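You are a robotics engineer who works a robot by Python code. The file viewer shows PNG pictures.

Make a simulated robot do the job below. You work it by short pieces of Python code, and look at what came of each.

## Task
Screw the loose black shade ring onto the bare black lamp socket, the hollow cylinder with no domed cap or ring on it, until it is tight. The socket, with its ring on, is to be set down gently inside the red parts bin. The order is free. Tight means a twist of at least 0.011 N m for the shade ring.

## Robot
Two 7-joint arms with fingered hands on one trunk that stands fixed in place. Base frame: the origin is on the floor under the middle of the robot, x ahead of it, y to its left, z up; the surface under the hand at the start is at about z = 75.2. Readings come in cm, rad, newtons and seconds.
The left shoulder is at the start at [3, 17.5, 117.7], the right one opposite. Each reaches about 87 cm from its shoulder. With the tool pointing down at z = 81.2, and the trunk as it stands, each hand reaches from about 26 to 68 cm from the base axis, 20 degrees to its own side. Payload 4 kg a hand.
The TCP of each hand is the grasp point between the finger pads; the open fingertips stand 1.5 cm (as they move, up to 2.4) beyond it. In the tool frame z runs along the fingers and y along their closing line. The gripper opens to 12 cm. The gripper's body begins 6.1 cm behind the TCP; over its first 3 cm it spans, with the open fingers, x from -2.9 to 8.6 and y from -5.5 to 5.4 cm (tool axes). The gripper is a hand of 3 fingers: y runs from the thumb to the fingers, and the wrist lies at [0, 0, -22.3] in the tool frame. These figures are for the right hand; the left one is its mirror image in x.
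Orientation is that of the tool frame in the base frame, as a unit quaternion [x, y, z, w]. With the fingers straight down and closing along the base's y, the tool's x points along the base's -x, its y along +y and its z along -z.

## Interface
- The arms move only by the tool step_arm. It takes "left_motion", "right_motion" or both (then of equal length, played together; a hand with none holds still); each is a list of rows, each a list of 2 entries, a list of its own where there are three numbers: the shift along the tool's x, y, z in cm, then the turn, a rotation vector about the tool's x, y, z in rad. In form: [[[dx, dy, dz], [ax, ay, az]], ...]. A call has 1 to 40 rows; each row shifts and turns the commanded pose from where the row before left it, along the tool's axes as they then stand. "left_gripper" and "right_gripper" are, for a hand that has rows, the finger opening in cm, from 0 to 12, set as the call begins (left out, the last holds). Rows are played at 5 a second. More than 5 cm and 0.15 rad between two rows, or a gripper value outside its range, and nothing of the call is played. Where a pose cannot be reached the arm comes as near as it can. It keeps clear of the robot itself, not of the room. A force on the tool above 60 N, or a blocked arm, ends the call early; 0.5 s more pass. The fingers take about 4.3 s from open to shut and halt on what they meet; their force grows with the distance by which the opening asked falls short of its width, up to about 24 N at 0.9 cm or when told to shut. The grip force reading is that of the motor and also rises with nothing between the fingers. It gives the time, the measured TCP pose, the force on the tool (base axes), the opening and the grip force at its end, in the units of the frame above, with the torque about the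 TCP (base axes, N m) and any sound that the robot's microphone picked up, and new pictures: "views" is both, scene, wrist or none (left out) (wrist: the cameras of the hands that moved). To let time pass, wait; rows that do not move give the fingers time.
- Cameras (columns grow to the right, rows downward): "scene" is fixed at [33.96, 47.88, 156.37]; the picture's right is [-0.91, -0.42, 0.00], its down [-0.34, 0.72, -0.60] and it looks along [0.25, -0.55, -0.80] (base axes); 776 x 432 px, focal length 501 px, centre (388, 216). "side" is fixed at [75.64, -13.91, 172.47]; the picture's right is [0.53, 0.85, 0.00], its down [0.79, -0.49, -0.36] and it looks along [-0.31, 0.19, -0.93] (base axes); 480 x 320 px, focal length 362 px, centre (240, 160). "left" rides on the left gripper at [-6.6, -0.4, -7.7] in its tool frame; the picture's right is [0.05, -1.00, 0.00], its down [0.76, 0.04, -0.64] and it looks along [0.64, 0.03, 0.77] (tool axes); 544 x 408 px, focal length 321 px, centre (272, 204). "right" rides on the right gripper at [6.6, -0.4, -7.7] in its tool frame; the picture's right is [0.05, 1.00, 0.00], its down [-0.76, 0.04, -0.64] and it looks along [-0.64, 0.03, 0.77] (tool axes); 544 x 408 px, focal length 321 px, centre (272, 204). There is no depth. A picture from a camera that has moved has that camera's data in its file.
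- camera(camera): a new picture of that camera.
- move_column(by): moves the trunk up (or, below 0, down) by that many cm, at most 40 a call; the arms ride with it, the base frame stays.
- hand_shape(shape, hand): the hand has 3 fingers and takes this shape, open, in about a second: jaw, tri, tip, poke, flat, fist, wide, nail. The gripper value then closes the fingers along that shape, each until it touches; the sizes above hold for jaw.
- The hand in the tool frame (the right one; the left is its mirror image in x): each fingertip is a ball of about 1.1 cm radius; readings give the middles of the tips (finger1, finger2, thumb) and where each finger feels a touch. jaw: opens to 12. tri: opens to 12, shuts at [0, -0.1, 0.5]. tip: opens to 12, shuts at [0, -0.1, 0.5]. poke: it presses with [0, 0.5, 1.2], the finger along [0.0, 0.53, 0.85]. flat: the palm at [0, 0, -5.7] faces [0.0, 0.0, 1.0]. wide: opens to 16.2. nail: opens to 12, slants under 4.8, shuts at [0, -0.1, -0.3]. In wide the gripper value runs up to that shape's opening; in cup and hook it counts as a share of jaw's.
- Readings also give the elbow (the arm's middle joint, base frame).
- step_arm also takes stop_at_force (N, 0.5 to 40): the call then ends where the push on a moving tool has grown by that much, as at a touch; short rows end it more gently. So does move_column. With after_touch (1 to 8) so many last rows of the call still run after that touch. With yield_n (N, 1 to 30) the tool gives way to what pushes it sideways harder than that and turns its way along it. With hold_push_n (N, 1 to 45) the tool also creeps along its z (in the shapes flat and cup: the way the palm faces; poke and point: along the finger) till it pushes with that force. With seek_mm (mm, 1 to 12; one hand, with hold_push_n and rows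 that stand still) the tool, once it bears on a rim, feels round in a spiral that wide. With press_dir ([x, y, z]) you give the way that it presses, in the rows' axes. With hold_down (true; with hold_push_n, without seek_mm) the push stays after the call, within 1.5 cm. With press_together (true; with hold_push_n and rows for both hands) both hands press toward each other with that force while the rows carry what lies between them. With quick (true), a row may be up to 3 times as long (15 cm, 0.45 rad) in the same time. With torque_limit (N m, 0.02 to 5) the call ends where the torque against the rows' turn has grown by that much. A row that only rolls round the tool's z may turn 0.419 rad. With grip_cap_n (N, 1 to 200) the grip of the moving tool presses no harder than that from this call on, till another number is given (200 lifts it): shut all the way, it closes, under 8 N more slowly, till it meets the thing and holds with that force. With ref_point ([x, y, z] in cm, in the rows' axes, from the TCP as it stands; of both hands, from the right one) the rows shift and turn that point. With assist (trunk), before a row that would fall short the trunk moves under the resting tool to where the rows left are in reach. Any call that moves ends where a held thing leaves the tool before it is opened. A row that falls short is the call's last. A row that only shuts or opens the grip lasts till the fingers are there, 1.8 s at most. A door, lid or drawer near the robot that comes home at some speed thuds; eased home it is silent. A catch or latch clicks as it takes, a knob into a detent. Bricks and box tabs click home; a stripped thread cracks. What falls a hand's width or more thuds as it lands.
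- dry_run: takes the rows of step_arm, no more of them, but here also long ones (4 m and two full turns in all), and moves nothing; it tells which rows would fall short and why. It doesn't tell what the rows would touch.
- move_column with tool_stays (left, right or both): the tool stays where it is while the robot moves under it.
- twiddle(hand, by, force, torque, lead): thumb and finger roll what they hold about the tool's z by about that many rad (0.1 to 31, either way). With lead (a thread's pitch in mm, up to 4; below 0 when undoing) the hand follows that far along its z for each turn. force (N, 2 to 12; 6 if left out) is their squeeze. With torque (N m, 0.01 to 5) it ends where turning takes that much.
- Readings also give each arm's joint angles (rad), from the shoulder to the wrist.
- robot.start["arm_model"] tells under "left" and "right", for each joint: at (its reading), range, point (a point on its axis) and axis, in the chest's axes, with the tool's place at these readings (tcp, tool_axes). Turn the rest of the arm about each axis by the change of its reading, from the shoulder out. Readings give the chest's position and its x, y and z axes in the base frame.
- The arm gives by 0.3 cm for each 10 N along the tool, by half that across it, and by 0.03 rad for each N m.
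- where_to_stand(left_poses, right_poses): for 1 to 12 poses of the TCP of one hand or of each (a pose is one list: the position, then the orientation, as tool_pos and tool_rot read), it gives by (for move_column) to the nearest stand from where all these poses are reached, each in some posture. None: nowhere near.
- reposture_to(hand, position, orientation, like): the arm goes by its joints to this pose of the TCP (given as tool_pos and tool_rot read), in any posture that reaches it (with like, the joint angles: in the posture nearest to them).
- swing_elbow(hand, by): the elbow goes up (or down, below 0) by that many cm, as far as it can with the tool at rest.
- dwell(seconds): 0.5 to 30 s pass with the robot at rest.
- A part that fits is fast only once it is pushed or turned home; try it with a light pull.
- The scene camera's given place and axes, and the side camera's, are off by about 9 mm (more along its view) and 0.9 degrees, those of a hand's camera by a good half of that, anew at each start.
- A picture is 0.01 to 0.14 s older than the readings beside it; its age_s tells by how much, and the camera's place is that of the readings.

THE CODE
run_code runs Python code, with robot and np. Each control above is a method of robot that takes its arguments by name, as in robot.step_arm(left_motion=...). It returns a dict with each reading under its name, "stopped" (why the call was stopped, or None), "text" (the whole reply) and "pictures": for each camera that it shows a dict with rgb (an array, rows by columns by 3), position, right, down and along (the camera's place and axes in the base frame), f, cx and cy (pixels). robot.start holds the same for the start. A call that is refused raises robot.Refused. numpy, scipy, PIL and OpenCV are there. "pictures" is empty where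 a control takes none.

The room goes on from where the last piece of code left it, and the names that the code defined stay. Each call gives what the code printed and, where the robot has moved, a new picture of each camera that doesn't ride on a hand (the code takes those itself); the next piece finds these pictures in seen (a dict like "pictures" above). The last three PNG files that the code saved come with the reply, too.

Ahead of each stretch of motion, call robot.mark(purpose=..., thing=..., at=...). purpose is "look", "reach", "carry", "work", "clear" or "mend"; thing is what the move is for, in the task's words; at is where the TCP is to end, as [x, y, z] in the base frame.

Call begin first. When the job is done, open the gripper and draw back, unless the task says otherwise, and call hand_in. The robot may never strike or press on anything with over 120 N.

Request:
begin()

```text
The code runs in /workdir/runs/start0.
t: 0.0
left_tool_pos: [52.53, 16.89, 118.05]
left_tool_rot: [0.0, 1.0, -0.001, 0.0]
left_wrist_force: [-0.1, -0.2, 0.4]
left_ft_torque: [0.03, 0.0, -0.01]
left_grip_width: 11.98
left_grasp_force: 0.0
left_shape: jaw
left_fingertips: [[-1.46, 7.11, 0.44], [1.47, 7.1, 0.48], [-0.03, -7.16, 0.29]]
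left_joint angles: [-0.337, 0.532, -0.258, 1.356, -0.225, 1.312, 1.744]
left_elbow: [22.12, 21.25, 144.96]
right_tool_pos: [53.9, -30.34, 112.13]
right_tool_rot: [0.0, 1.0, 0.0, 0.0]
right_wrist_force: [0.4, -0.2, 0.3]
right_ft_torque: [-0.01, -0.02, 0.02]
right_grip_width: 11.99
right_grasp_force: 0.0
right_shape: jaw
right_fingertips: [[1.5, 6.99, 0.46], [-1.42, 7.05, 0.55], [0.04, -7.19, 0.32]]
right_joint angles: [0.264, 0.576, 0.218, 1.312, -0.49, 1.271, -1.503]
right_elbow: [23.87, -31.06, 140.51]
trunk travel left (down, up): [-23.8, 30.2]
chest position: [0.1, -0.02, 117.6]
chest axes: [[1.0, 0.0, -0.0004], [0.0, 1.0, 0.0], [0.0004, 0.0, 1.0]]
at 0 s; pictures: scene, side
```

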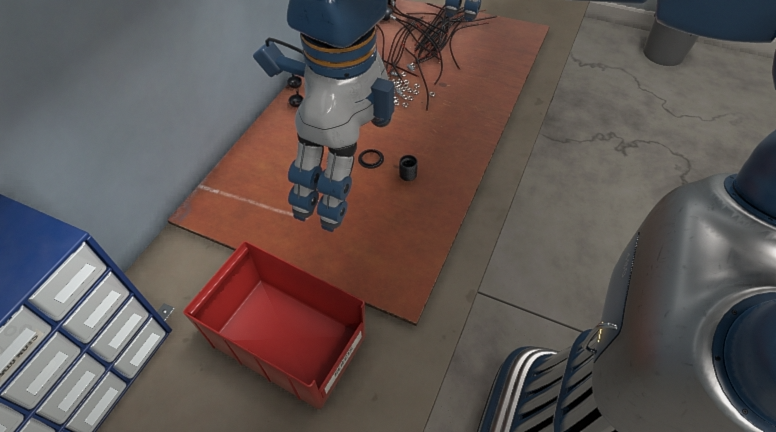

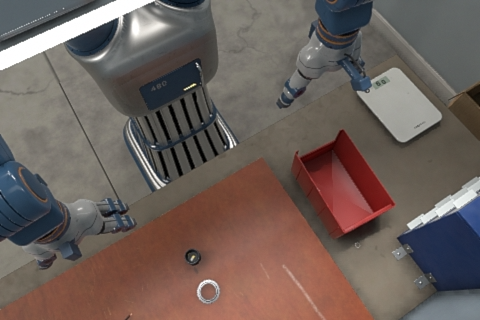

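```python
from PIL import Image
import json
print(robot.start.keys())
P={}
for c in ['scene','side','left','right']:
    r=robot.camera(camera=c)
    P[c]=r['pictures'][c]
    print(c,{k:v for k,v in P[c].items() if k!='rgb'})
def up(p,name,box=None,s=3):
    im=Image.fromarray(np.asarray(p['rgb']).astype(np.uint8))
    if box: im=im.crop(box)
    im=im.resize((int(im.width*s),int(im.height*s)),Image.LANCZOS); im.save(name)
up(P['left'],'left.png',s=2);up(P['right'],'right.png',s=2);up(P['scene'],'scene.png',(250,0,520,220),4)
print(robot.start['arm_model'])
```

```text
dict_keys(['stopped', 'text', 't', 'left_tool_pos', 'left_tool_rot', 'left_wrist_force', 'left_ft_torque', 'left_grip_width', 'left_grasp_force', 'left_shape', 'left_fingertips', 'left_joint angles', 'left_elbow', 'right_tool_pos', 'right_tool_rot', 'right_wrist_force', 'right_ft_torque', 'right_grip_width', 'right_grasp_force', 'right_shape', 'right_fingertips', 'right_joint angles', 'right_elbow', 'trunk travel left (down, up)', 'chest position', 'chest axes', 'pictures', 'arm_model'])
scene {'position': array([ 33.96,  47.88, 156.37]), 'right': array([-0.9067, -0.4218,  0.    ]), 'down': array([-0.3364,  0.7232, -0.6031]), 'along': array([ 0.2544, -0.5468, -0.7977]), 'f': 501.0, 'cx': 388.0, 'cy': 216.0, 'age_s': 0.113}
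side {'position': array([ 75.64, -13.91, 172.47]), 'right': array([0.5312, 0.8473, 0.    ]), 'down': array([ 0.7895, -0.495 , -0.3629]), 'along': array([-0.3075,  0.1928, -0.9318]), 'f': 362.4, 'cx': 240.0, 'cy': 160.0, 'age_s': 0.087}
left {'position': array([ 59.1 ,  16.62, 125.95]), 'right': array([-5.420e-02, -9.985e-01,  2.000e-04]), 'down': array([-0.7647,  0.0416,  0.6431]), 'along': array([-0.6421,  0.0346, -0.7658]), 'f': 320.9, 'cx': 272.0, 'cy': 204.0, 'age_s': 0.087}
right {'position': array([ 47.37, -30.84, 119.72]), 'right': array([-0.055 ,  0.9985,  0.0013]), 'down': array([0.7653, 0.0412, 0.6422]), 'along': array([ 0.6413,  0.0364, -0.7665]), 'f': 320.9, 'cx': 272.0, 'cy': 204.0, 'age_s': 0.111}
{'left': {'at': [-0.33737, 0.53233, -0.25848, 1.3563, -0.22515, 1.31319, 1.74411], 'range': [[-2.25147, 2.25147], [-1.46608, 2.05949], [-2.56563, 2.56563], [0.03491, 2.56563], [-2.86234, 2.86234], [-2.00713, 2.00713], [-3.00197, 3.00197]], 'point': [[2.96, 12.01, -15.01], [2.95, 17.5, 0.02], [7.73, 18.88, 8.68], [22.01, 21.36, 27.26], [32.4, 20.36, 28.16], [52.3, 16.88, 22.86], [52.3, 16.88, 15.86]], 'axis': [[-0.0004, 0.3429, 0.9394], [0.3311, 0.8864, -0.3234], [-0.4786, -0.1376, -0.8672], [0.1122, 0.97, -0.2159], [-0.9527, 0.1667, 0.254], [0.1724, 0.985, 0.0001], [-0.0007, 0.0, 1.0]], 'slides': [False, False, False, False, False, False, False], 'tcp': [52.31, 16.88, 0.6], 'tool_axes': [[-1.0, -0.0001, -0.0007], [-0.0001, 1.0, 0.0], [0.0007, 0.0, -1.0]]}, 'right': {'at': [0.26302, 0.57631, 0.21869, 1.31179, -0.49096, 1.27147, -1.50203], 'range': [[-2.25147, 2.25147], [-1.46608, 2.05949], [-2.56563, 2.56563], [0.03491, 2.56563], [-2.86234, 2.86234], [-2.00713, 2.00713], [-3.00197, 3.00197]], 'point': [[2.96, -12.01, -15.01], [2.95, -17.5, 0.02], [8.2, -21.7, 7.4],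 [23.5, -30.85, 22.82], [33.92, -31.84, 22.96], [53.84, -30.47, 16.81], [53.84, -30.47, 9.81]], 'axis': [[0.0004, 0.3429, -0.9394], [0.2599, 0.9071, 0.3312], [0.5259, -0.4206, 0.7393], [0.078, 0.8893, 0.4505], [0.9534, 0.0656, -0.2946], [-0.0686, 0.9976, 0.0], [0.0004, 0.0001, -1.0]], 'slides': [False, False, False, False, False, False, False], 'tcp': [53.85, -30.47, -5.45], 'tool_axes': [[-1.0, 0.0, -0.0004], [0.0, 1.0, 0.0001], [0.0004, 0.0001, -1.0]]}}
at 0 s; pictures: left.png, right.png, scene.png
```

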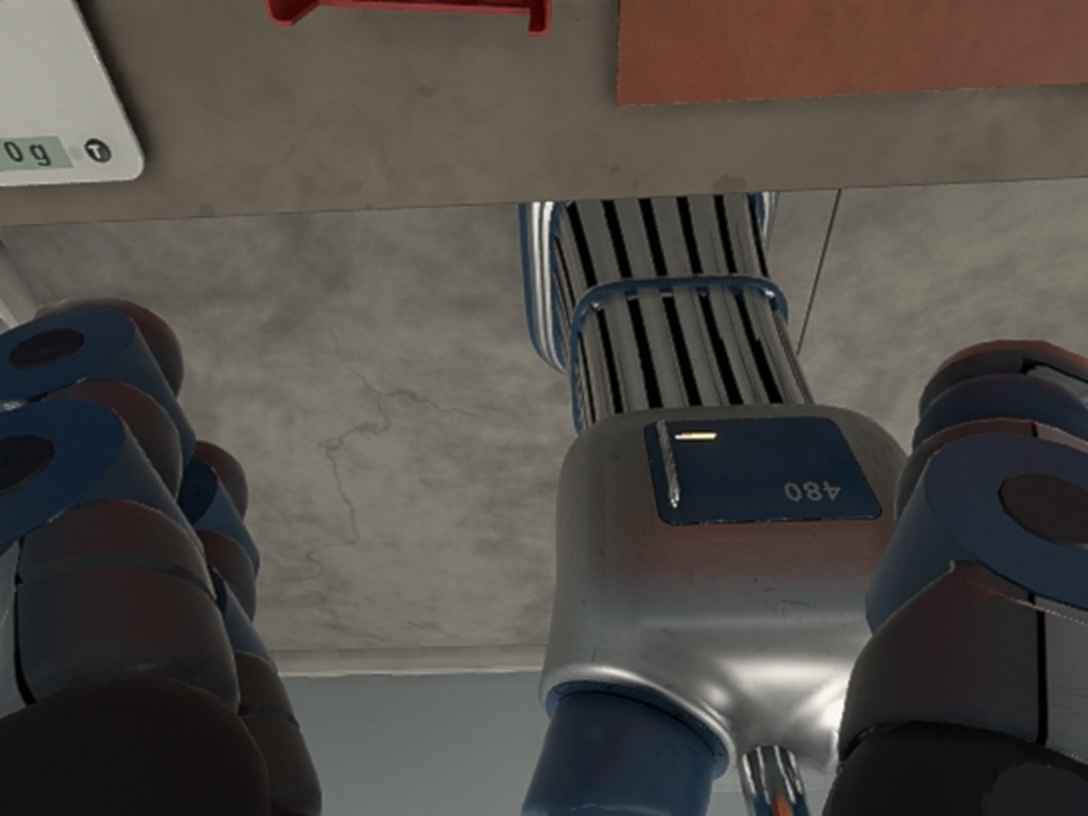

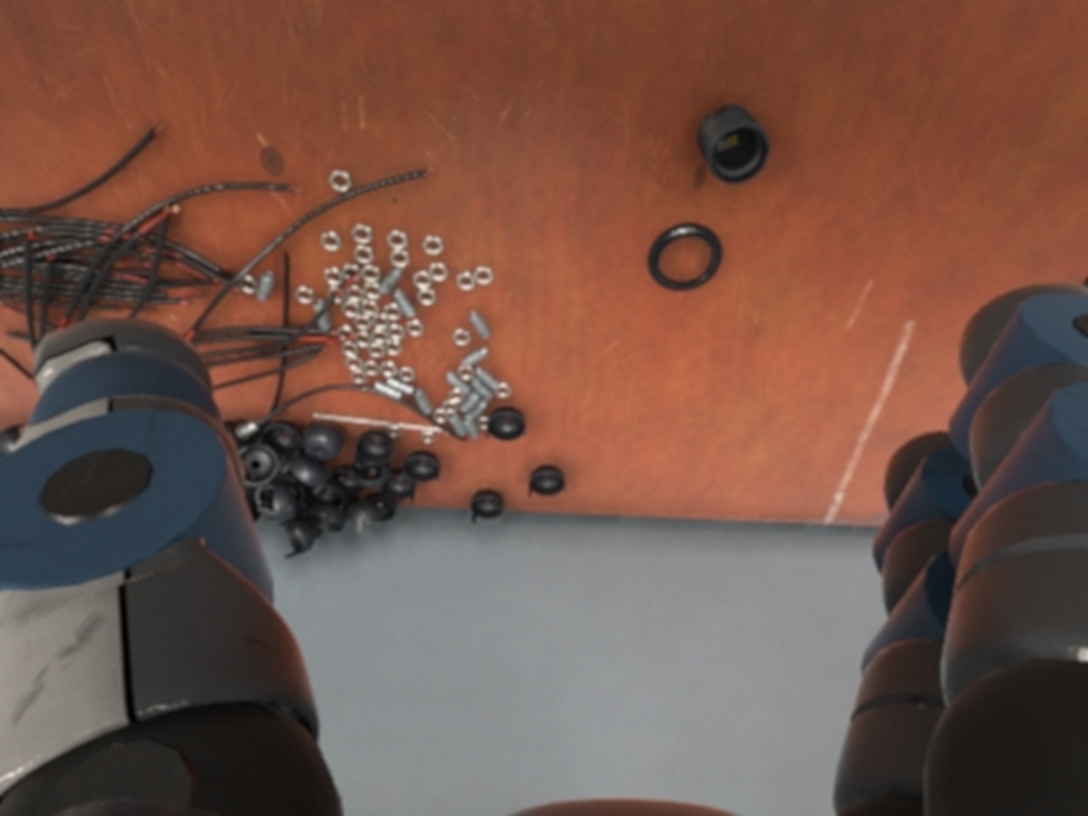

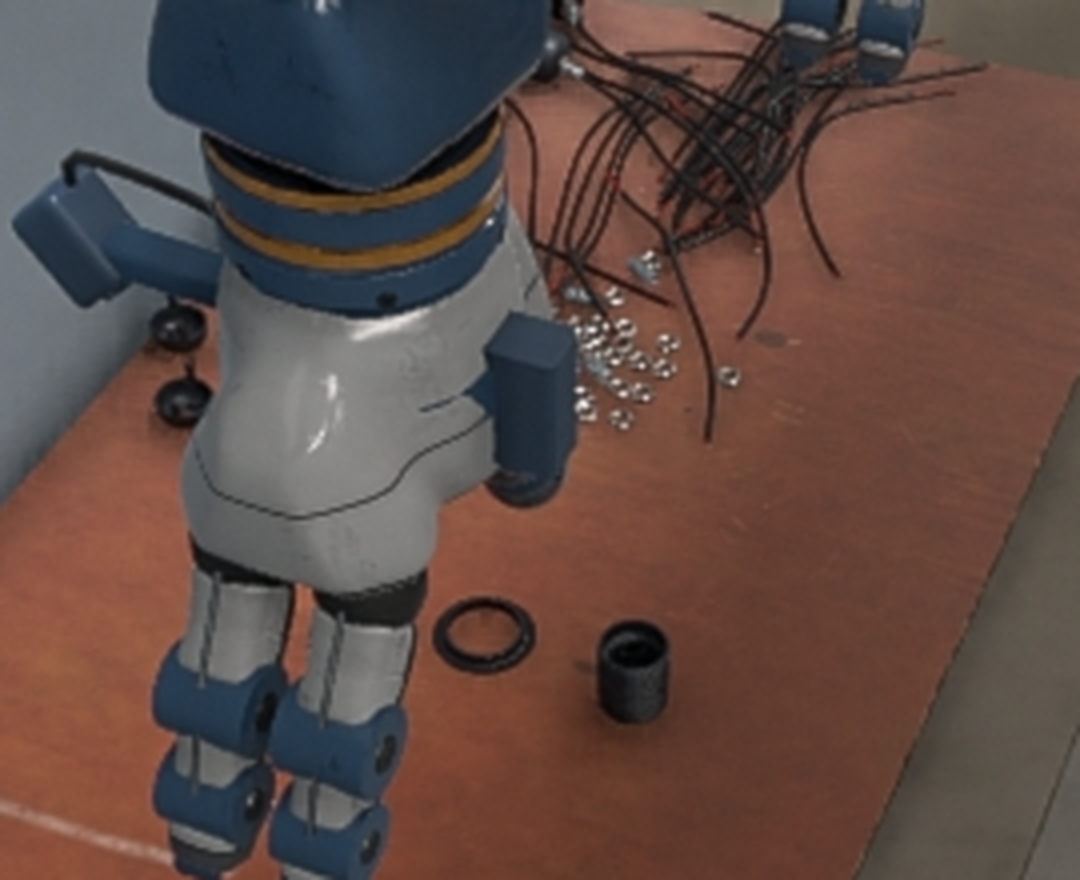

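```python
def avg(c,n=6):
    ps=[robot.camera(camera=c)['pictures'][c] for i in range(n)]
    p=dict(ps[0]); p['rgb']=np.mean([np.asarray(q['rgb']).astype(float) for q in ps],0)
    return p
for c in ['scene','side','right']: P[c]=avg(c)
up(P['scene'],'scene.png',(350,135,430,195),12)
up(P['side'],'side.png',(170,240,240,315),12)
up(P['right'],'right.png',(310,40,400,155),9)
```

```text
at 0 s; pictures: scene.png, side.png, right.png
```

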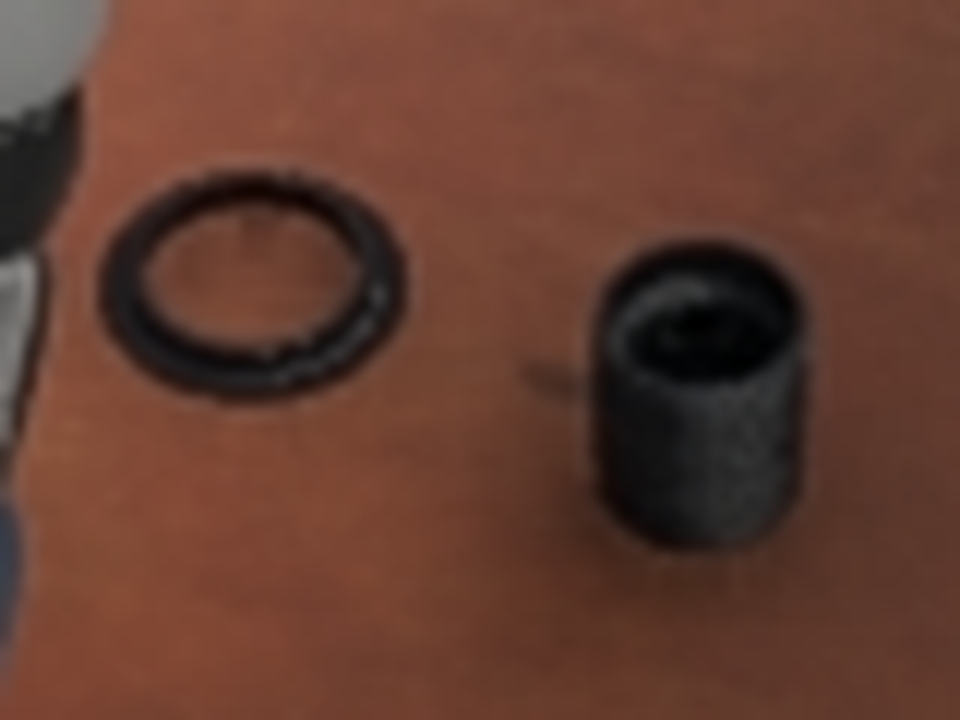

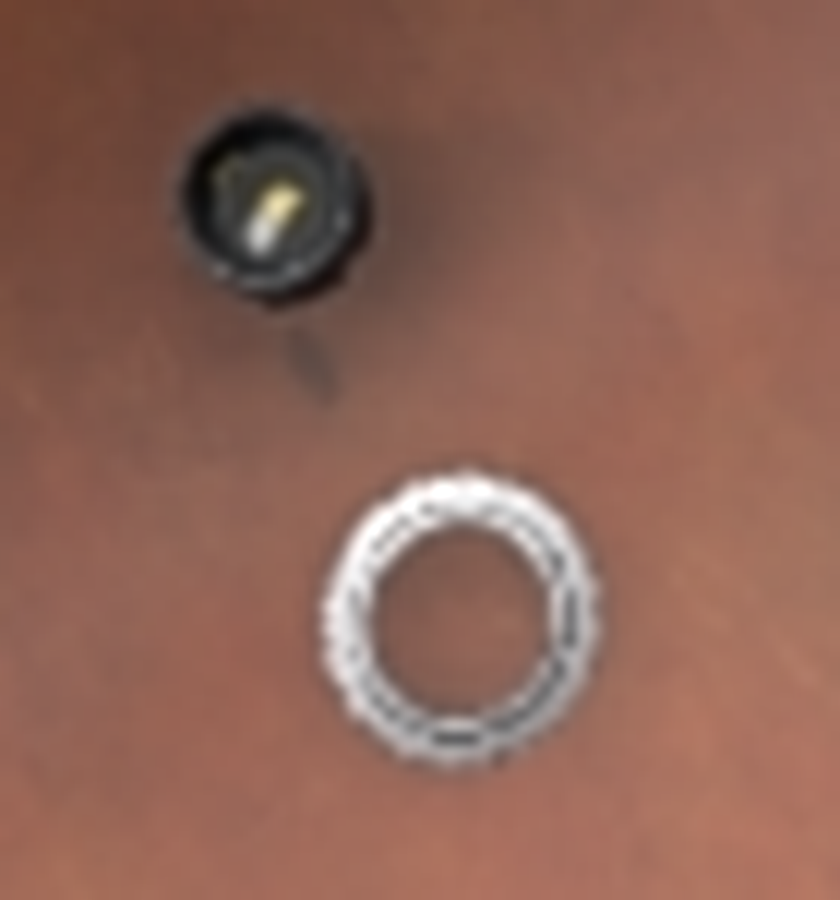

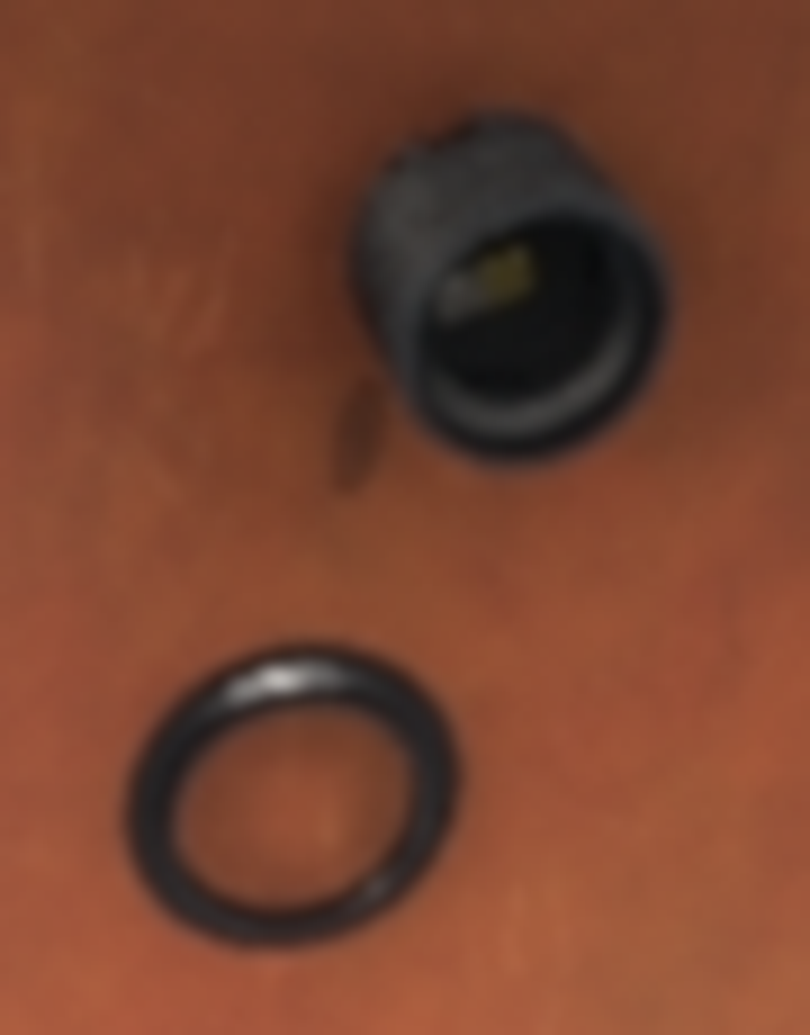

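```python
from scipy.spatial.transform import Rotation as Rot
def ray(p,u,v):
    d=p['along']+p['right']*(u-p['cx'])/p['f']+p['down']*(v-p['cy'])/p['f']
    return np.array(p['position'],float),d/np.linalg.norm(d)
def onz(p,u,v,z):
    o,d=ray(p,u,v); return o+d*(z-o[2])/d[2]
def proj(p,X):
    d=np.asarray(X,float)-p['position']; a=d@p['along']
    return np.stack([p['cx']+p['f']*(d@p['right'])/a,p['cy']+p['f']*(d@p['down'])/a],-1)
def tri(obs):
    A=np.zeros((3,3));b=np.zeros(3)
    for p,u,v in obs:
        o,d=ray(p,u,v);M=np.eye(3)-np.outer(d,d);A+=M;b+=M@o
    X=np.linalg.solve(A,b)
    return X,[np.round(proj(p,X)-[u,v],1) for p,u,v in obs]
np.set_printoptions(precision=3,suppress=True)
S,D,R=P['scene'],P['side'],P['right']
ringobs=[(S,350+254/12,135+286/12),(D,170+462/12,240+620/12),(R,310+293/9,40+795/9)]
topobs=[(S,350+703/12,135+315/12),(D,170+268/12,240+200/12),(R,310+540/9,40+332/9)]
print('ring',tri(ringobs));print('top',tri(topobs))
for o in ringobs: print(onz(*o,75.6))
for o in topobs: print(onz(*o,79.4))
print('ring dia',np.linalg.norm(onz(S,350+100/12,135+286/12,75.6)-onz(S,350+408/12,135+286/12,75.6)), np.linalg.norm(onz(D,170+325/12,240+620/12,75.6)-onz(D,170+600/12,240+620/12,75.6)))
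print('ring in',np.linalg.norm(onz(S,350+145/12,135+276/12,75.6)-onz(S,350+360/12,135+276/12,75.6)))
print('sock dia',np.linalg.norm(onz(S,350+596/12,135+325/12,79.4)-onz(S,350+810/12,135+325/12,79.4)))
up(P['scene'],'scene.png',(170,225,380,420),5)
up(P['side'],'side.png',(280,115,410,250),7)
```

```text
ring (array([ 69.228, -19.353,  76.283]), [array([0.3, 1.5]), array([-0.6, -1.4]), array([-1.9,  3.8])])
top (array([ 60.235, -18.477,  80.469]), [array([-0.4,  1.3]), array([-1.1, -1.7]), array([-2.1,  4.2])])
[ 69.78  -20.287  75.6  ]
[ 69.553 -19.437  75.6  ]
[ 68.946 -19.002  75.6  ]
[ 60.666 -19.768  79.4  ]
[ 60.55  -18.496  79.4  ]
[ 60.067 -17.999  79.4  ]
ring dia 5.677122404187416 5.759359637629987
ring in 3.9683880373030673
sock dia 3.738848349661438
at 0 s; pictures: scene.png, side.png
```

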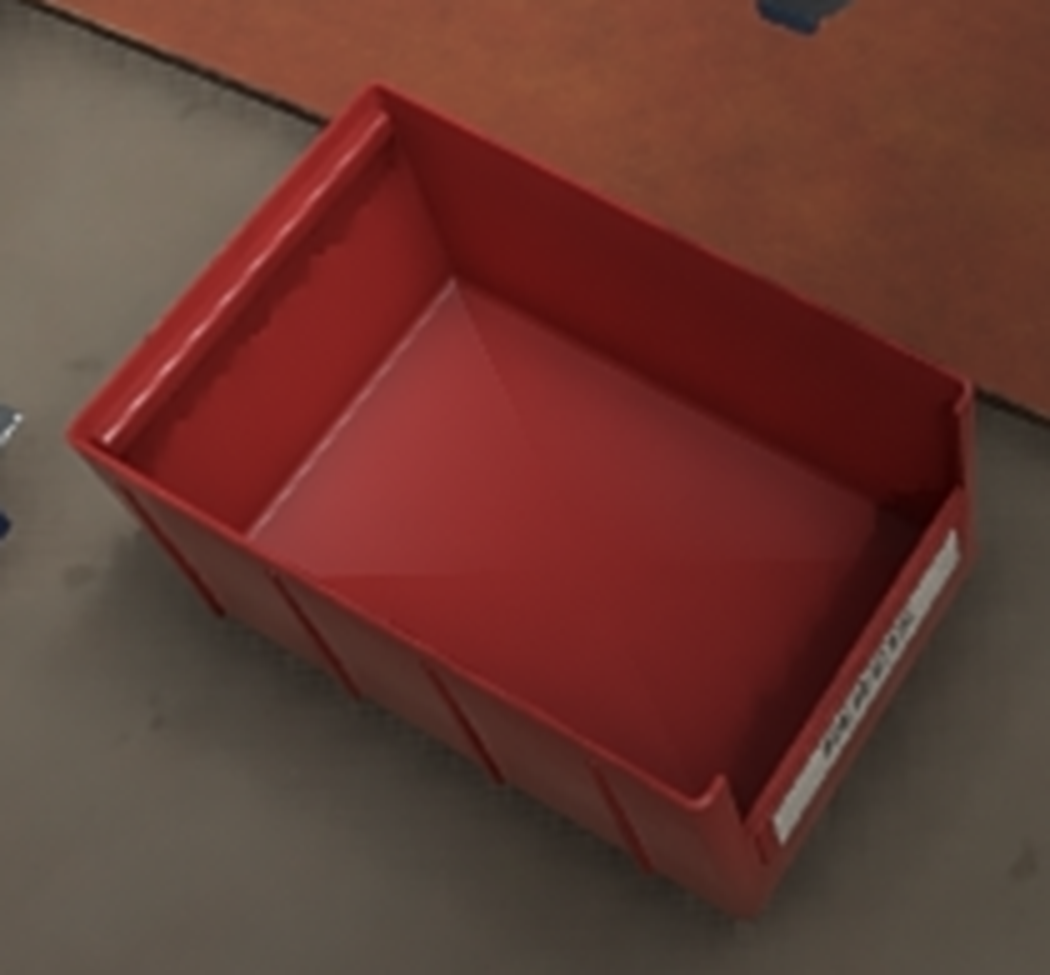

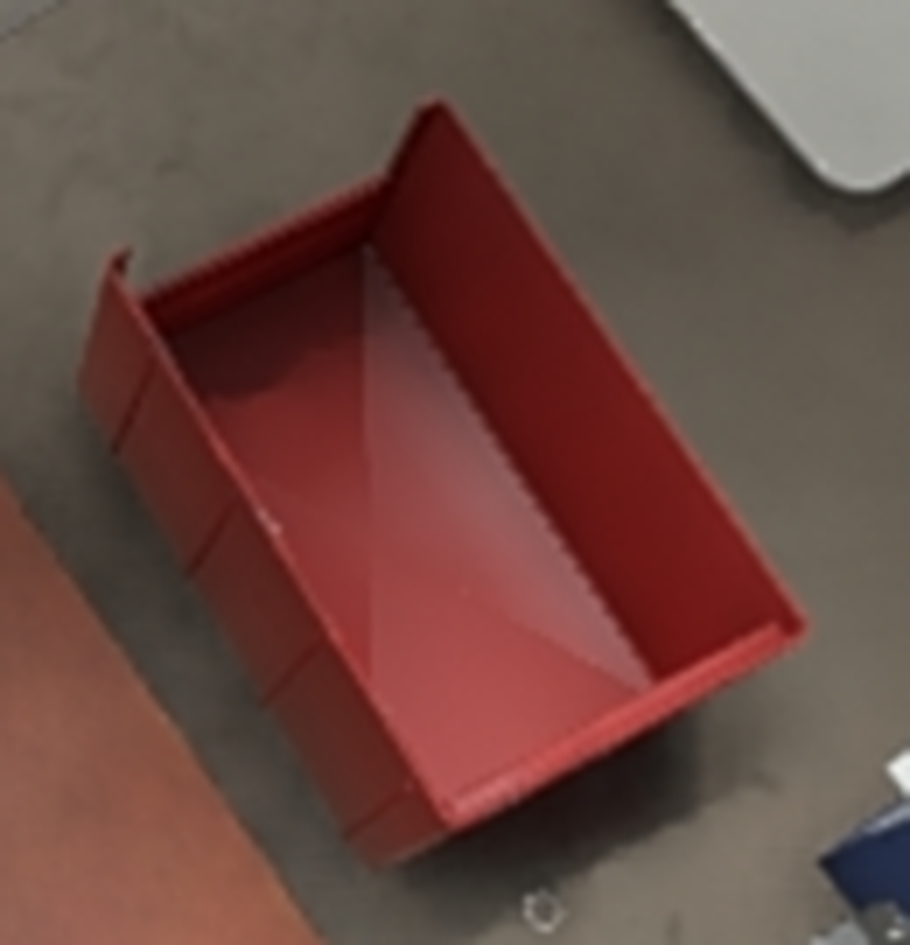

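```python
def sc(u,v): return (S,170+u/5,225+v/5)
def sd(u,v): return (D,280+u/7,115+v/7)
for n,a,b in [('far right',(375,85),(448,828)),('far left',(68,437),(808,630)),('near right',(970,383),(108,265)),('near left',(697,808),(440,98))]:
    print(n,tri([sc(*a),sd(*b)]))
print('floor far right',onz(*sc(455,278),75.4))
print('mat corner',tri([(S,416,324),(D,263,158),(P['left'],309,52.5)]))
def Rz(a): return Rot.from_rotvec([0,0,a]).as_matrix()
def Ry(a): return Rot.from_rotvec([0,a,0]).as_matrix()
def Rx(a): return Rot.from_rotvec([a,0,0]).as_matrix()
DOWN=np.diag([-1.,1,-1])
def Q(M): return list(Rot.from_matrix(M).as_quat())
for yaw in [0,45,90,135,180,-45,-90]:
    M=Rz(np.radians(yaw))@DOWN
    print(yaw,robot.where_to_stand(right_poses=[[69.3,-19.3,76]+Q(M),[60.3,-18.4,81]+Q(M),[69.3,-19.3,85]+Q(M)])['text'])
```

```text
far right (array([76.011, 14.93 , 86.096]), [array([-0.2,  0. ]), array([-0.1, -0.1])])
far left (array([77.174, 29.798, 85.992]), [array([-0.9,  0.1]), array([-0.5, -0.1])])
near right (array([52.879, 16.797, 86.493]), [array([-2.1,  0.3]), array([-1.2, -0.5])])
near left (array([53.936, 31.578, 86.047]), [array([-1.7,  0.2]), array([-0.9, -0.3])])
floor far right [74.735 15.821 75.4  ]
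mat corner (array([45.818, 11.914, 75.277]), [array([-2.7,  0.4]), array([-2.1, -1.7]), array([-0.2, -2.4])])
0 by: None
45 by: None
90 by: None
135 by: None
180 by: None
-45 by: None
-90 by: None
at 0 s; pictures: scene, side
```

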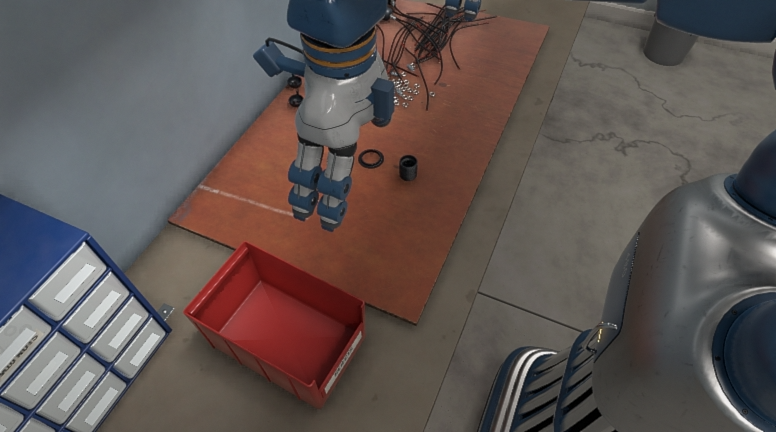

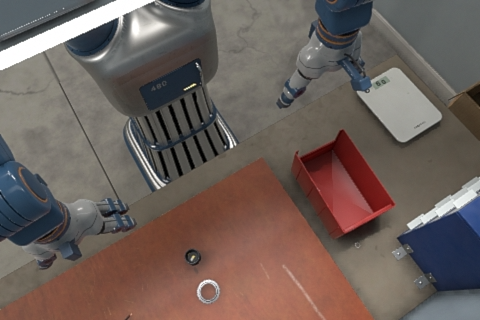

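```python
AM=robot.start['arm_model']
def fk(side,q,chest):
    m=AM[side];Rm=np.eye(3);t=np.zeros(3);pts=[]
    for i in range(7):
        p=np.array(m['point'][i]);a=np.array(m['axis'][i]);a=a/np.linalg.norm(a)
        pts.append(Rm@p+t+chest)
        Ri=Rot.from_rotvec(a*(q[i]-m['at'][i])).as_matrix()
        t=Rm@(p-Ri@p)+t;Rm=Rm@Ri
    return Rm@np.array(m['tcp'])+t+chest,Rm@np.array(m['tool_axes']).T,np.array(pts)
ch=np.array(robot.start['chest position'])
for e in [0.035,0.2,0.4,0.5,0.6,0.7,0.8,1.0,1.3]:
    q=list(AM['right']['at']);q[3]=e
    _,_,pts=fk('right',q,ch);print(e,np.linalg.norm(pts[5]-pts[1]))
for tilt in [4,6,8,10,12,15,20]:
    M=Ry(-np.radians(tilt))@DOWN
    print(tilt,M[:,2],robot.where_to_stand(right_poses=[[69.3,-19.3,77.3]+Q(M),[69.3,-19.3,81]+Q(M)])['text'])
```

```text
0.035 64.11506466260519
0.2 64.39886215219983
0.4 64.15651175059398
0.5 63.79492693831487
0.6 63.27414582455353
0.7 62.59547651984363
0.8 61.76062404708895
1.0 59.63114935758217
1.3 55.33049628581706
4 [ 0.07   0.    -0.998] by: None
6 [ 0.105  0.    -0.995] by: None
8 [ 0.139  0.    -0.99 ] by: None
10 [ 0.174  0.    -0.985] by: None
12 [ 0.208  0.    -0.978] by: None
15 [ 0.259  0.    -0.966] by: -20.0
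20 [ 0.342  0.    -0.94 ] by: -20.0
at 0 s; pictures: scene, side
```

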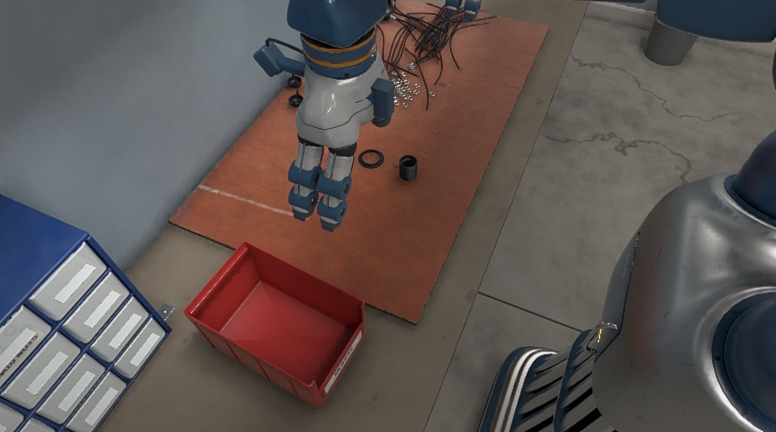

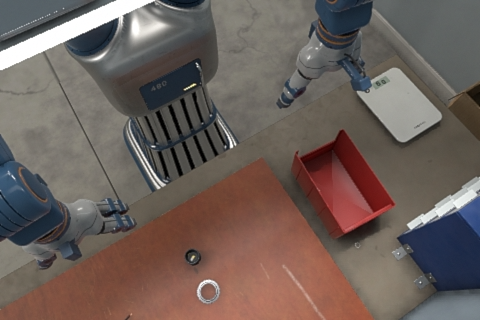

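```python
last=robot.start
def pose(side,r=None):
    r=r or last
    return np.array(r[side+'_tool_pos'],float),Rot.from_quat(r[side+'_tool_rot']).as_matrix()
def rows_from(p0,M0,poses):
    rows=[]
    for p,M in poses:
        p=np.asarray(p,float)
        rows.append([[float(x) for x in M0.T@(p-p0)],[float(x) for x in Rot.from_matrix(M0.T@M).as_rotvec()]]);p0,M0=p,M
    return rows
p0,M0=pose('right')
for tilt in [0,4,6,8,10,12]:
    M=Ry(-np.radians(tilt))@DOWN
    print(tilt,robot.dry_run(right_motion=rows_from(p0,M0,[([69.3-1.2*np.sin(np.radians(tilt)),-19.3,77.5+18],M)]))['text'])
```

```text
0 right hand would fall short: row 1 (row 1: the arm is stretched; short by 3.1 cm and 0.0 rad; no clear posture reaches the last pose from here; it does with the tool turned by [0.367, -0.367, 0.0] rad about the base axes; with assist the robot looks for a place from which the rows are in reach)
right fingertips at the last pose, as now bent (base frame): [[67.8, -12.4, 95.0], [70.8, -12.4, 95.0], [69.3, -26.6, 95.2]]
4 every row is in reach
right fingertips at the last pose, as now bent (base frame): [[67.8, -12.4, 94.9], [70.7, -12.4, 95.1], [69.2, -26.6, 95.2]]
6 every row is in reach
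right fingertips at the last pose, as now bent (base frame): [[67.7, -12.4, 94.9], [70.7, -12.4, 95.2], [69.2, -26.6, 95.2]]
8 every row is in reach
right fingertips at the last pose, as now bent (base frame): [[67.7, -12.4, 94.8], [70.7, -12.4, 95.3], [69.2, -26.6, 95.2]]
10 every row is in reach
right fingertips at the last pose, as now bent (base frame): [[67.7, -12.4, 94.8], [70.7, -12.4, 95.3], [69.1, -26.6, 95.2]]
12 every row is in reach
right fingertips at the last pose, as now bent (base frame): [[67.7, -12.4, 94.7], [70.6, -12.4, 95.4], [69.1, -26.6, 95.2]]
at 0 s; pictures: scene, side
```

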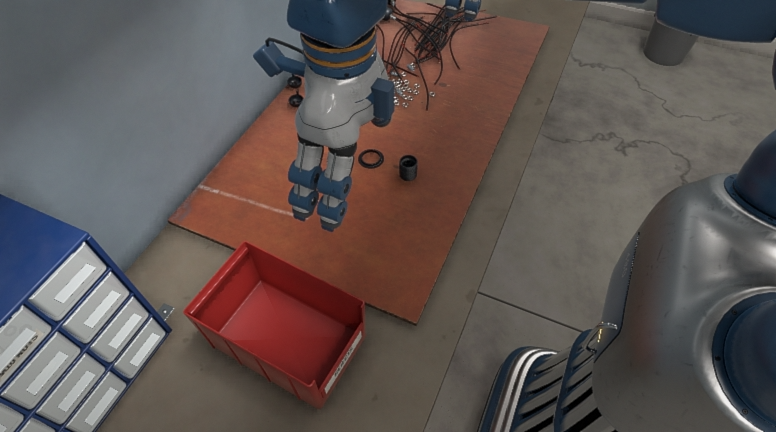

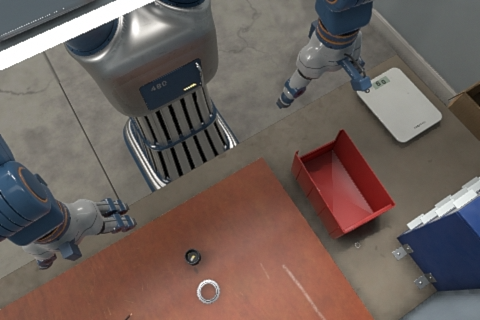

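```python
robot.mark(purpose="reach",thing="black shade ring",at=[69.2,-19.3,77.5])
last=robot.move_column(by=-18)
print(last['text'])
last=robot.hand_shape(shape='tip',hand='right')
print(last['text'])
R1=avg('right',4)
up(R1,'right.png',s=2)
c=proj(R1,[64,-19,77]);print(c)
up(R1,'rz.png',(int(c[0])-70,int(c[1])-85,int(c[0])+70,int(c[1])+85),6)
```

```text
t: 2.8
left_tool_pos: [52.57, 16.78, 100.26]
left_tool_rot: [0.0, 1.0, -0.001, 0.0]
left_wrist_force: [1.3, -0.3, 0.3]
left_ft_torque: [-0.06, 0.0, 0.03]
left_grip_width: 11.98
left_grasp_force: 0.2
left_shape: jaw
left_fingertips: [[-1.46, 7.11, 0.44], [1.47, 7.1, 0.48], [-0.03, -7.16, 0.29]]
left_joint angles: [-0.339, 0.534, -0.26, 1.356, -0.223, 1.312, 1.742]
left_elbow: [21.93, 21.38, 126.79]
right_tool_pos: [53.92, -30.44, 94.21]
right_tool_rot: [0.0, 1.0, 0.0, 0.0]
right_wrist_force: [-0.4, -0.1, -0.4]
right_ft_torque: [0.01, 0.03, 0.0]
right_grip_width: 11.99
right_grasp_force: 0.1
right_shape: jaw
right_fingertips: [[1.5, 6.99, 0.46], [-1.42, 7.05, 0.55], [0.04, -7.19, 0.32]]
right_joint angles: [0.265, 0.578, 0.223, 1.311, -0.494, 1.272, -1.499]
right_elbow: [23.75, -30.79, 122.22]
trunk travel left (down, up): [-5.8, 48.2]
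chest position: [0.0, 0.02, 99.79]
chest axes: [[1.0, 0.0, -0.0004], [0.0, 1.0, 0.0], [0.0004, 0.0, 1.0]]
t: 3.7
left_tool_pos: [52.43, 16.87, 100.19]
left_tool_rot: [0.0, 1.0, -0.001, 0.0]
left_wrist_force: [0.1, -0.6, -0.3]
left_ft_torque: [0.0, 0.0, 0.01]
left_grip_width: 11.98
left_grasp_force: 0.2
left_shape: jaw
left_fingertips: [[-1.46, 7.11, 0.44], [1.47, 7.1, 0.48], [-0.03, -7.16, 0.29]]
left_joint angles: [-0.339, 0.534, -0.262, 1.356, -0.223, 1.312, 1.742]
left_elbow: [21.93, 21.38, 126.79]
right_tool_pos: [53.88, -30.49, 94.17]
right_tool_rot: [0.0, 1.0, 0.0, -0.001]
right_wrist_force: [0.4, 0.5, 0.3]
right_ft_torque: [0.0, 0.01, -0.01]
right_grip_width: 11.99
right_grasp_force: 0.2
right_shape: tip
right_fingertips: [[1.5, 6.99, 0.46], [-1.42, 7.05, 0.55], [0.04, -7.19, 0.32]]
right_joint angles: [0.267, 0.576, 0.223, 1.314, -0.494, 1.271, -1.501]
right_elbow: [23.39, -30.71, 122.36]
trunk travel left (down, up): [-5.8, 48.2]
chest position: [0.0, 0.02, 99.78]
chest axes: [[1.0, 0.0, -0.0004], [0.0, 1.0, 0.0], [0.0004, 0.0, 1.0]]
[389.925 175.022]
at 4 s; pictures: scene, side, right.png, rz.png
```

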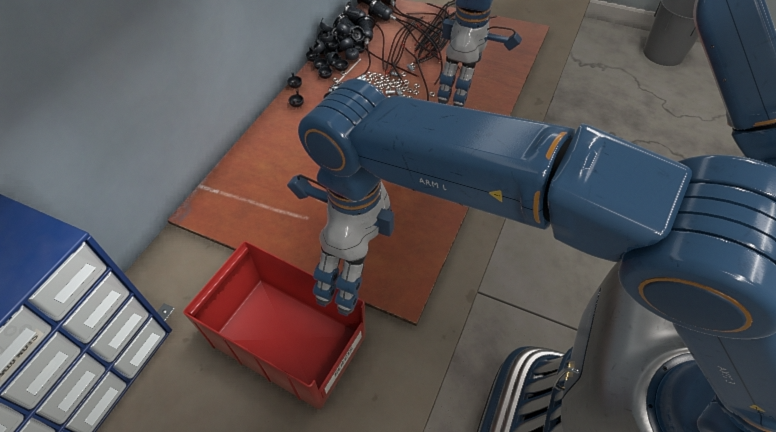

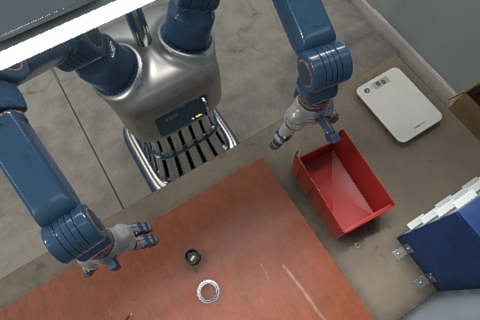

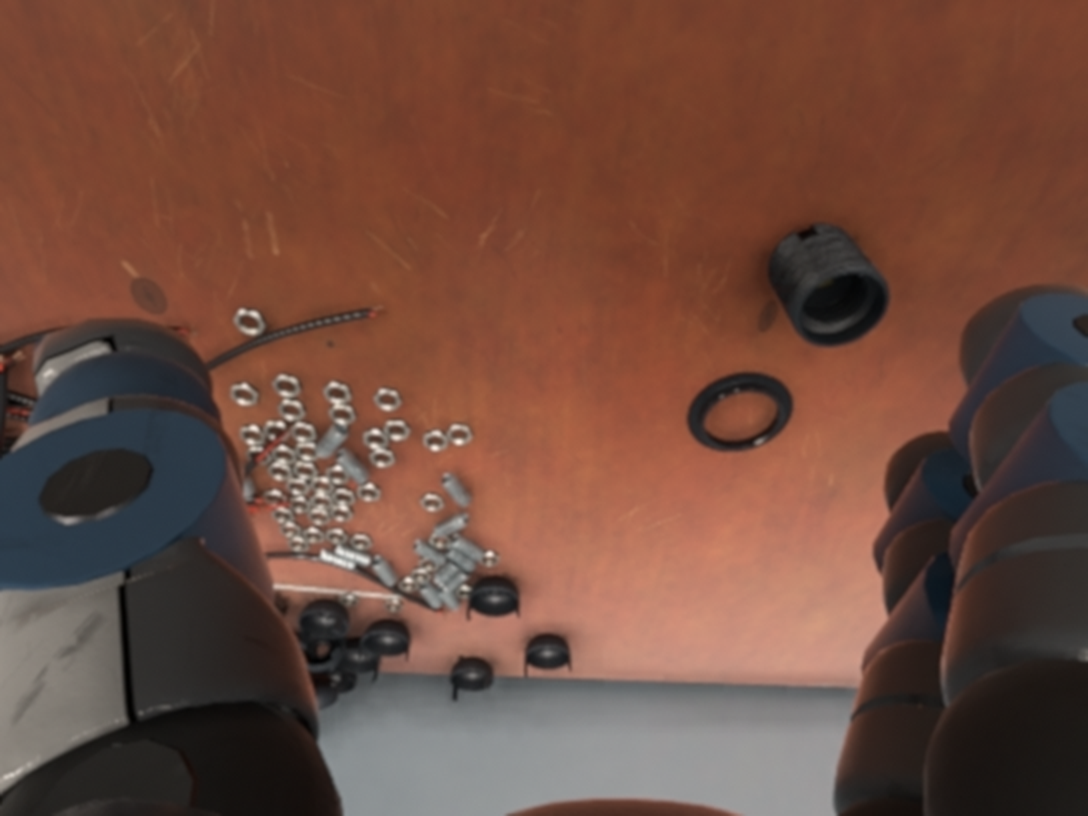

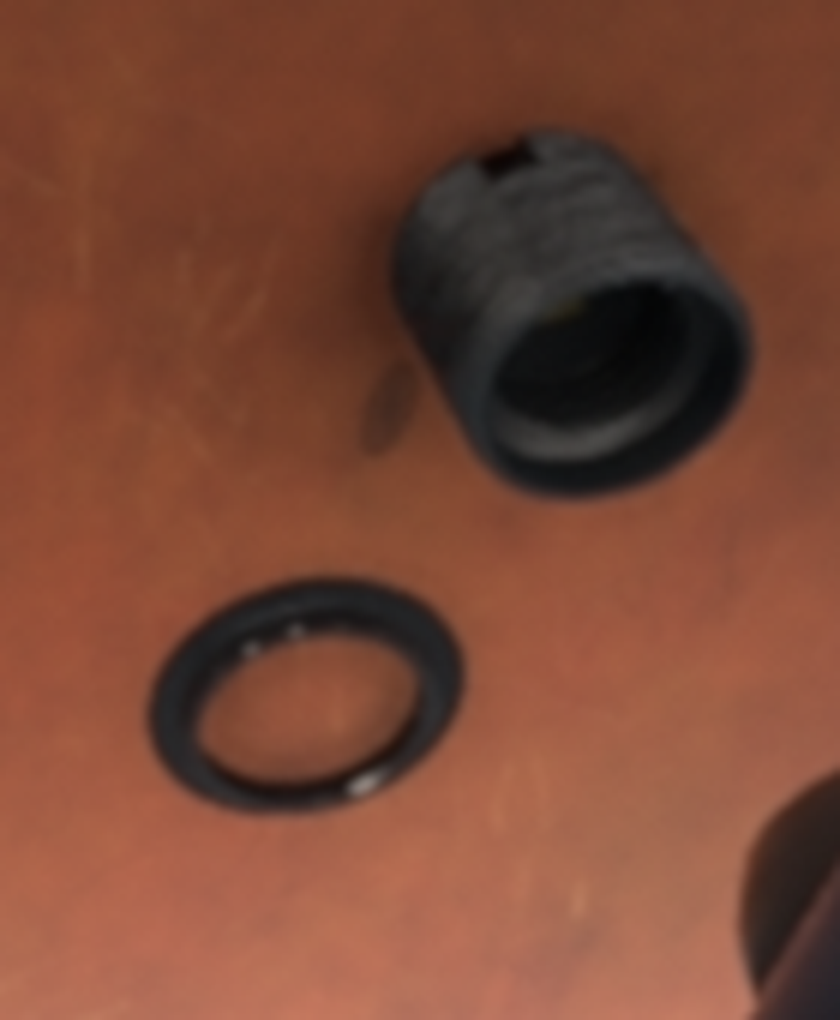

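```python
from scipy.spatial.transform import Slerp
cmd={'right':(np.array([53.88,-30.44,94.17]),DOWN.copy()),'left':(np.array([52.48,16.85,100.19]),DOWN.copy())}
def interp(p0,M0,p1,M1,ds=3.0,da=0.12,n=None,ease=True):
    p1=np.asarray(p1,float);rv=Rot.from_matrix(M0.T@M1).as_rotvec()
    k=1.5 if ease else 1
    n=n or max(1,int(np.ceil(k*max(np.linalg.norm(p1-p0)/ds,np.linalg.norm(rv)/da))))
    out=[]
    for i in range(1,n+1):
        s=i/n
        if ease: s=s*s*(3-2*s)
        out.append((p0+(p1-p0)*s,M0@Rot.from_rotvec(rv*s).as_matrix()))
    return out
def show(side='right'):
    for l in last['text'].split('\n'):
        o='left' if side=='right' else 'right'
        if not l.startswith(o+'_') and not l.startswith('chest ax'): print(l)
def play(side,poses,grip=None,**kw):
    global last
    rows=rows_from(*cmd[side],poses)
    a={side+'_motion':rows}
    if grip is not None: a[side+'_gripper']=grip
    last=robot.step_arm(**a,**kw)
    cmd[side]=(np.asarray(poses[-1][0],float),poses[-1][1])
    show(side); return last
def go(side,p,M=None,grip=None,ds=3.0,da=0.12,n=None,ease=True,**kw):
    M=cmd[side][1] if M is None else M
    return play(side,interp(*cmd[side],p,M,ds,da,n,ease),grip,**kw)
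print(tri([(R,310+293/9,40+795/9),(R1,319+306/6,90+695/6)]),tri([(R,310+540/9,40+332/9),(R1,319+608/6,90+378/6)]))
ML=Ry(-np.radians(8))@DOWN
robot.mark(purpose="reach",thing="black shade ring",at=[67.0,-19.3,84])
go('right',[67.0,-19.3,84],ML,grip=7.0,ds=3)
R2=avg('right',4);up(R2,'right.png',s=2)
```

```text
(array([ 69.14 , -19.056,  75.337]), [array([-0.9,  0.4]), array([ 1.3, -0.5])]) (array([ 60.334, -17.942,  78.883]), [array([-1. ,  0.8]), array([ 1.7, -1.1])])
t: 6.1
right_tool_pos: [66.88, -19.13, 83.8]
right_tool_rot: [0.0, 0.998, 0.0, 0.067]
right_wrist_force: [0.1, -0.2, 0.3]
right_ft_torque: [0.02, 0.0, 0.0]
right_grip_width: 6.89
right_grasp_force: 0.0
right_shape: tip
right_fingertips: [[1.47, 4.53, 0.54], [-1.41, 4.52, 0.45], [0.02, -4.73, 0.31]]
right_joint angles: [0.07, 1.061, 0.194, 0.855, -0.572, 1.155, -1.365]
right_elbow: [33.66, -23.61, 111.75]
right joints allow a turn about the tool's z of: [4.712, -1.745]
trunk travel left (down, up): [-5.8, 48.2]
chest position: [0.0, 0.02, 99.78]
at 6 s; pictures: scene, side, right.png
```

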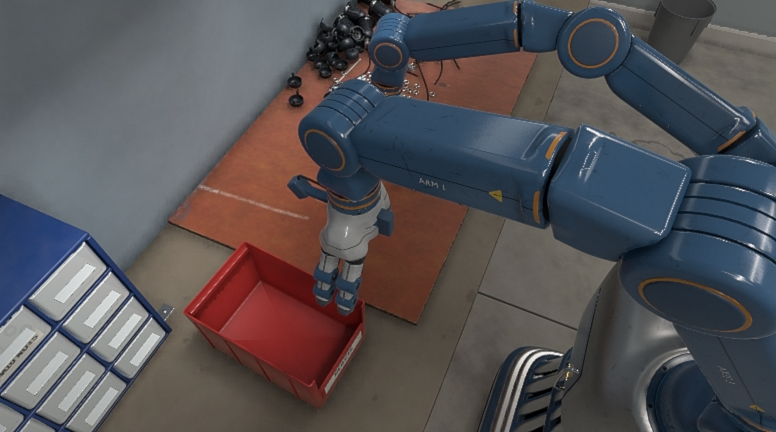

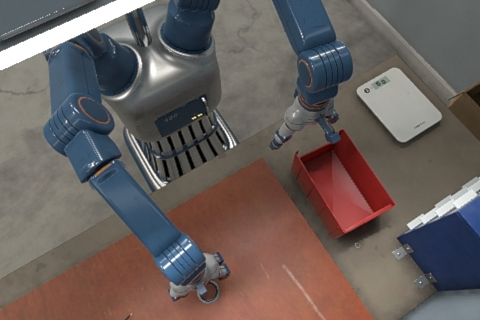

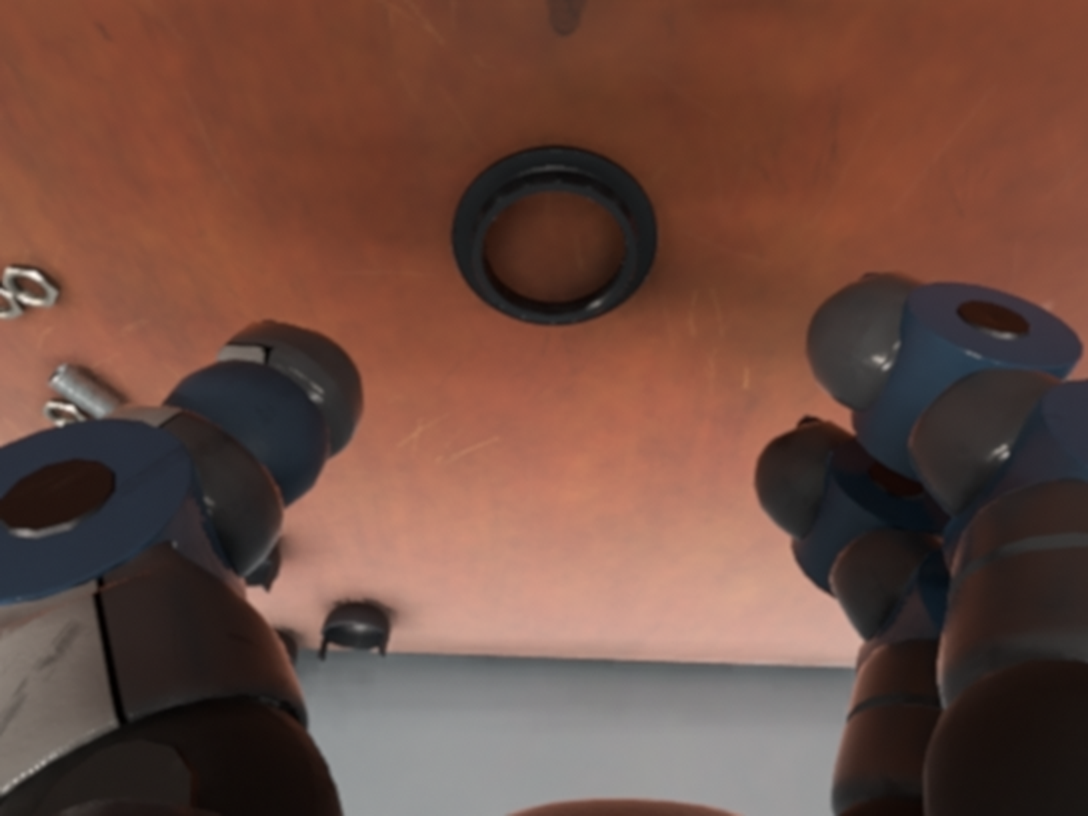

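```python
def upg(p,name,box=None,s=3,g=0.55):
    q=dict(p);q['rgb']=255*(np.asarray(p['rgb'])/255.)**g;up(q,name,box,s)
R2=avg('right',10)
upg(R2,'rz.png',(215,62,340,172),8)
up(R,'r0.png',(100,50,400,280),4)
up(R1,'r1.png',(50,100,450,360),3)
print({k:v for k,v in R2.items() if k!='rgb'})
```

```text
{'position': array([ 59.5 , -19.65,  90.45]), 'right': array([-0.052,  0.999, -0.007]), 'down': array([0.671, 0.04 , 0.741]), 'along': array([ 0.74 ,  0.034, -0.672]), 'f': 320.9, 'cx': 272.0, 'cy': 204.0, 'age_s': 0.102}
at 6 s; pictures: rz.png, r0.png, r1.png
```

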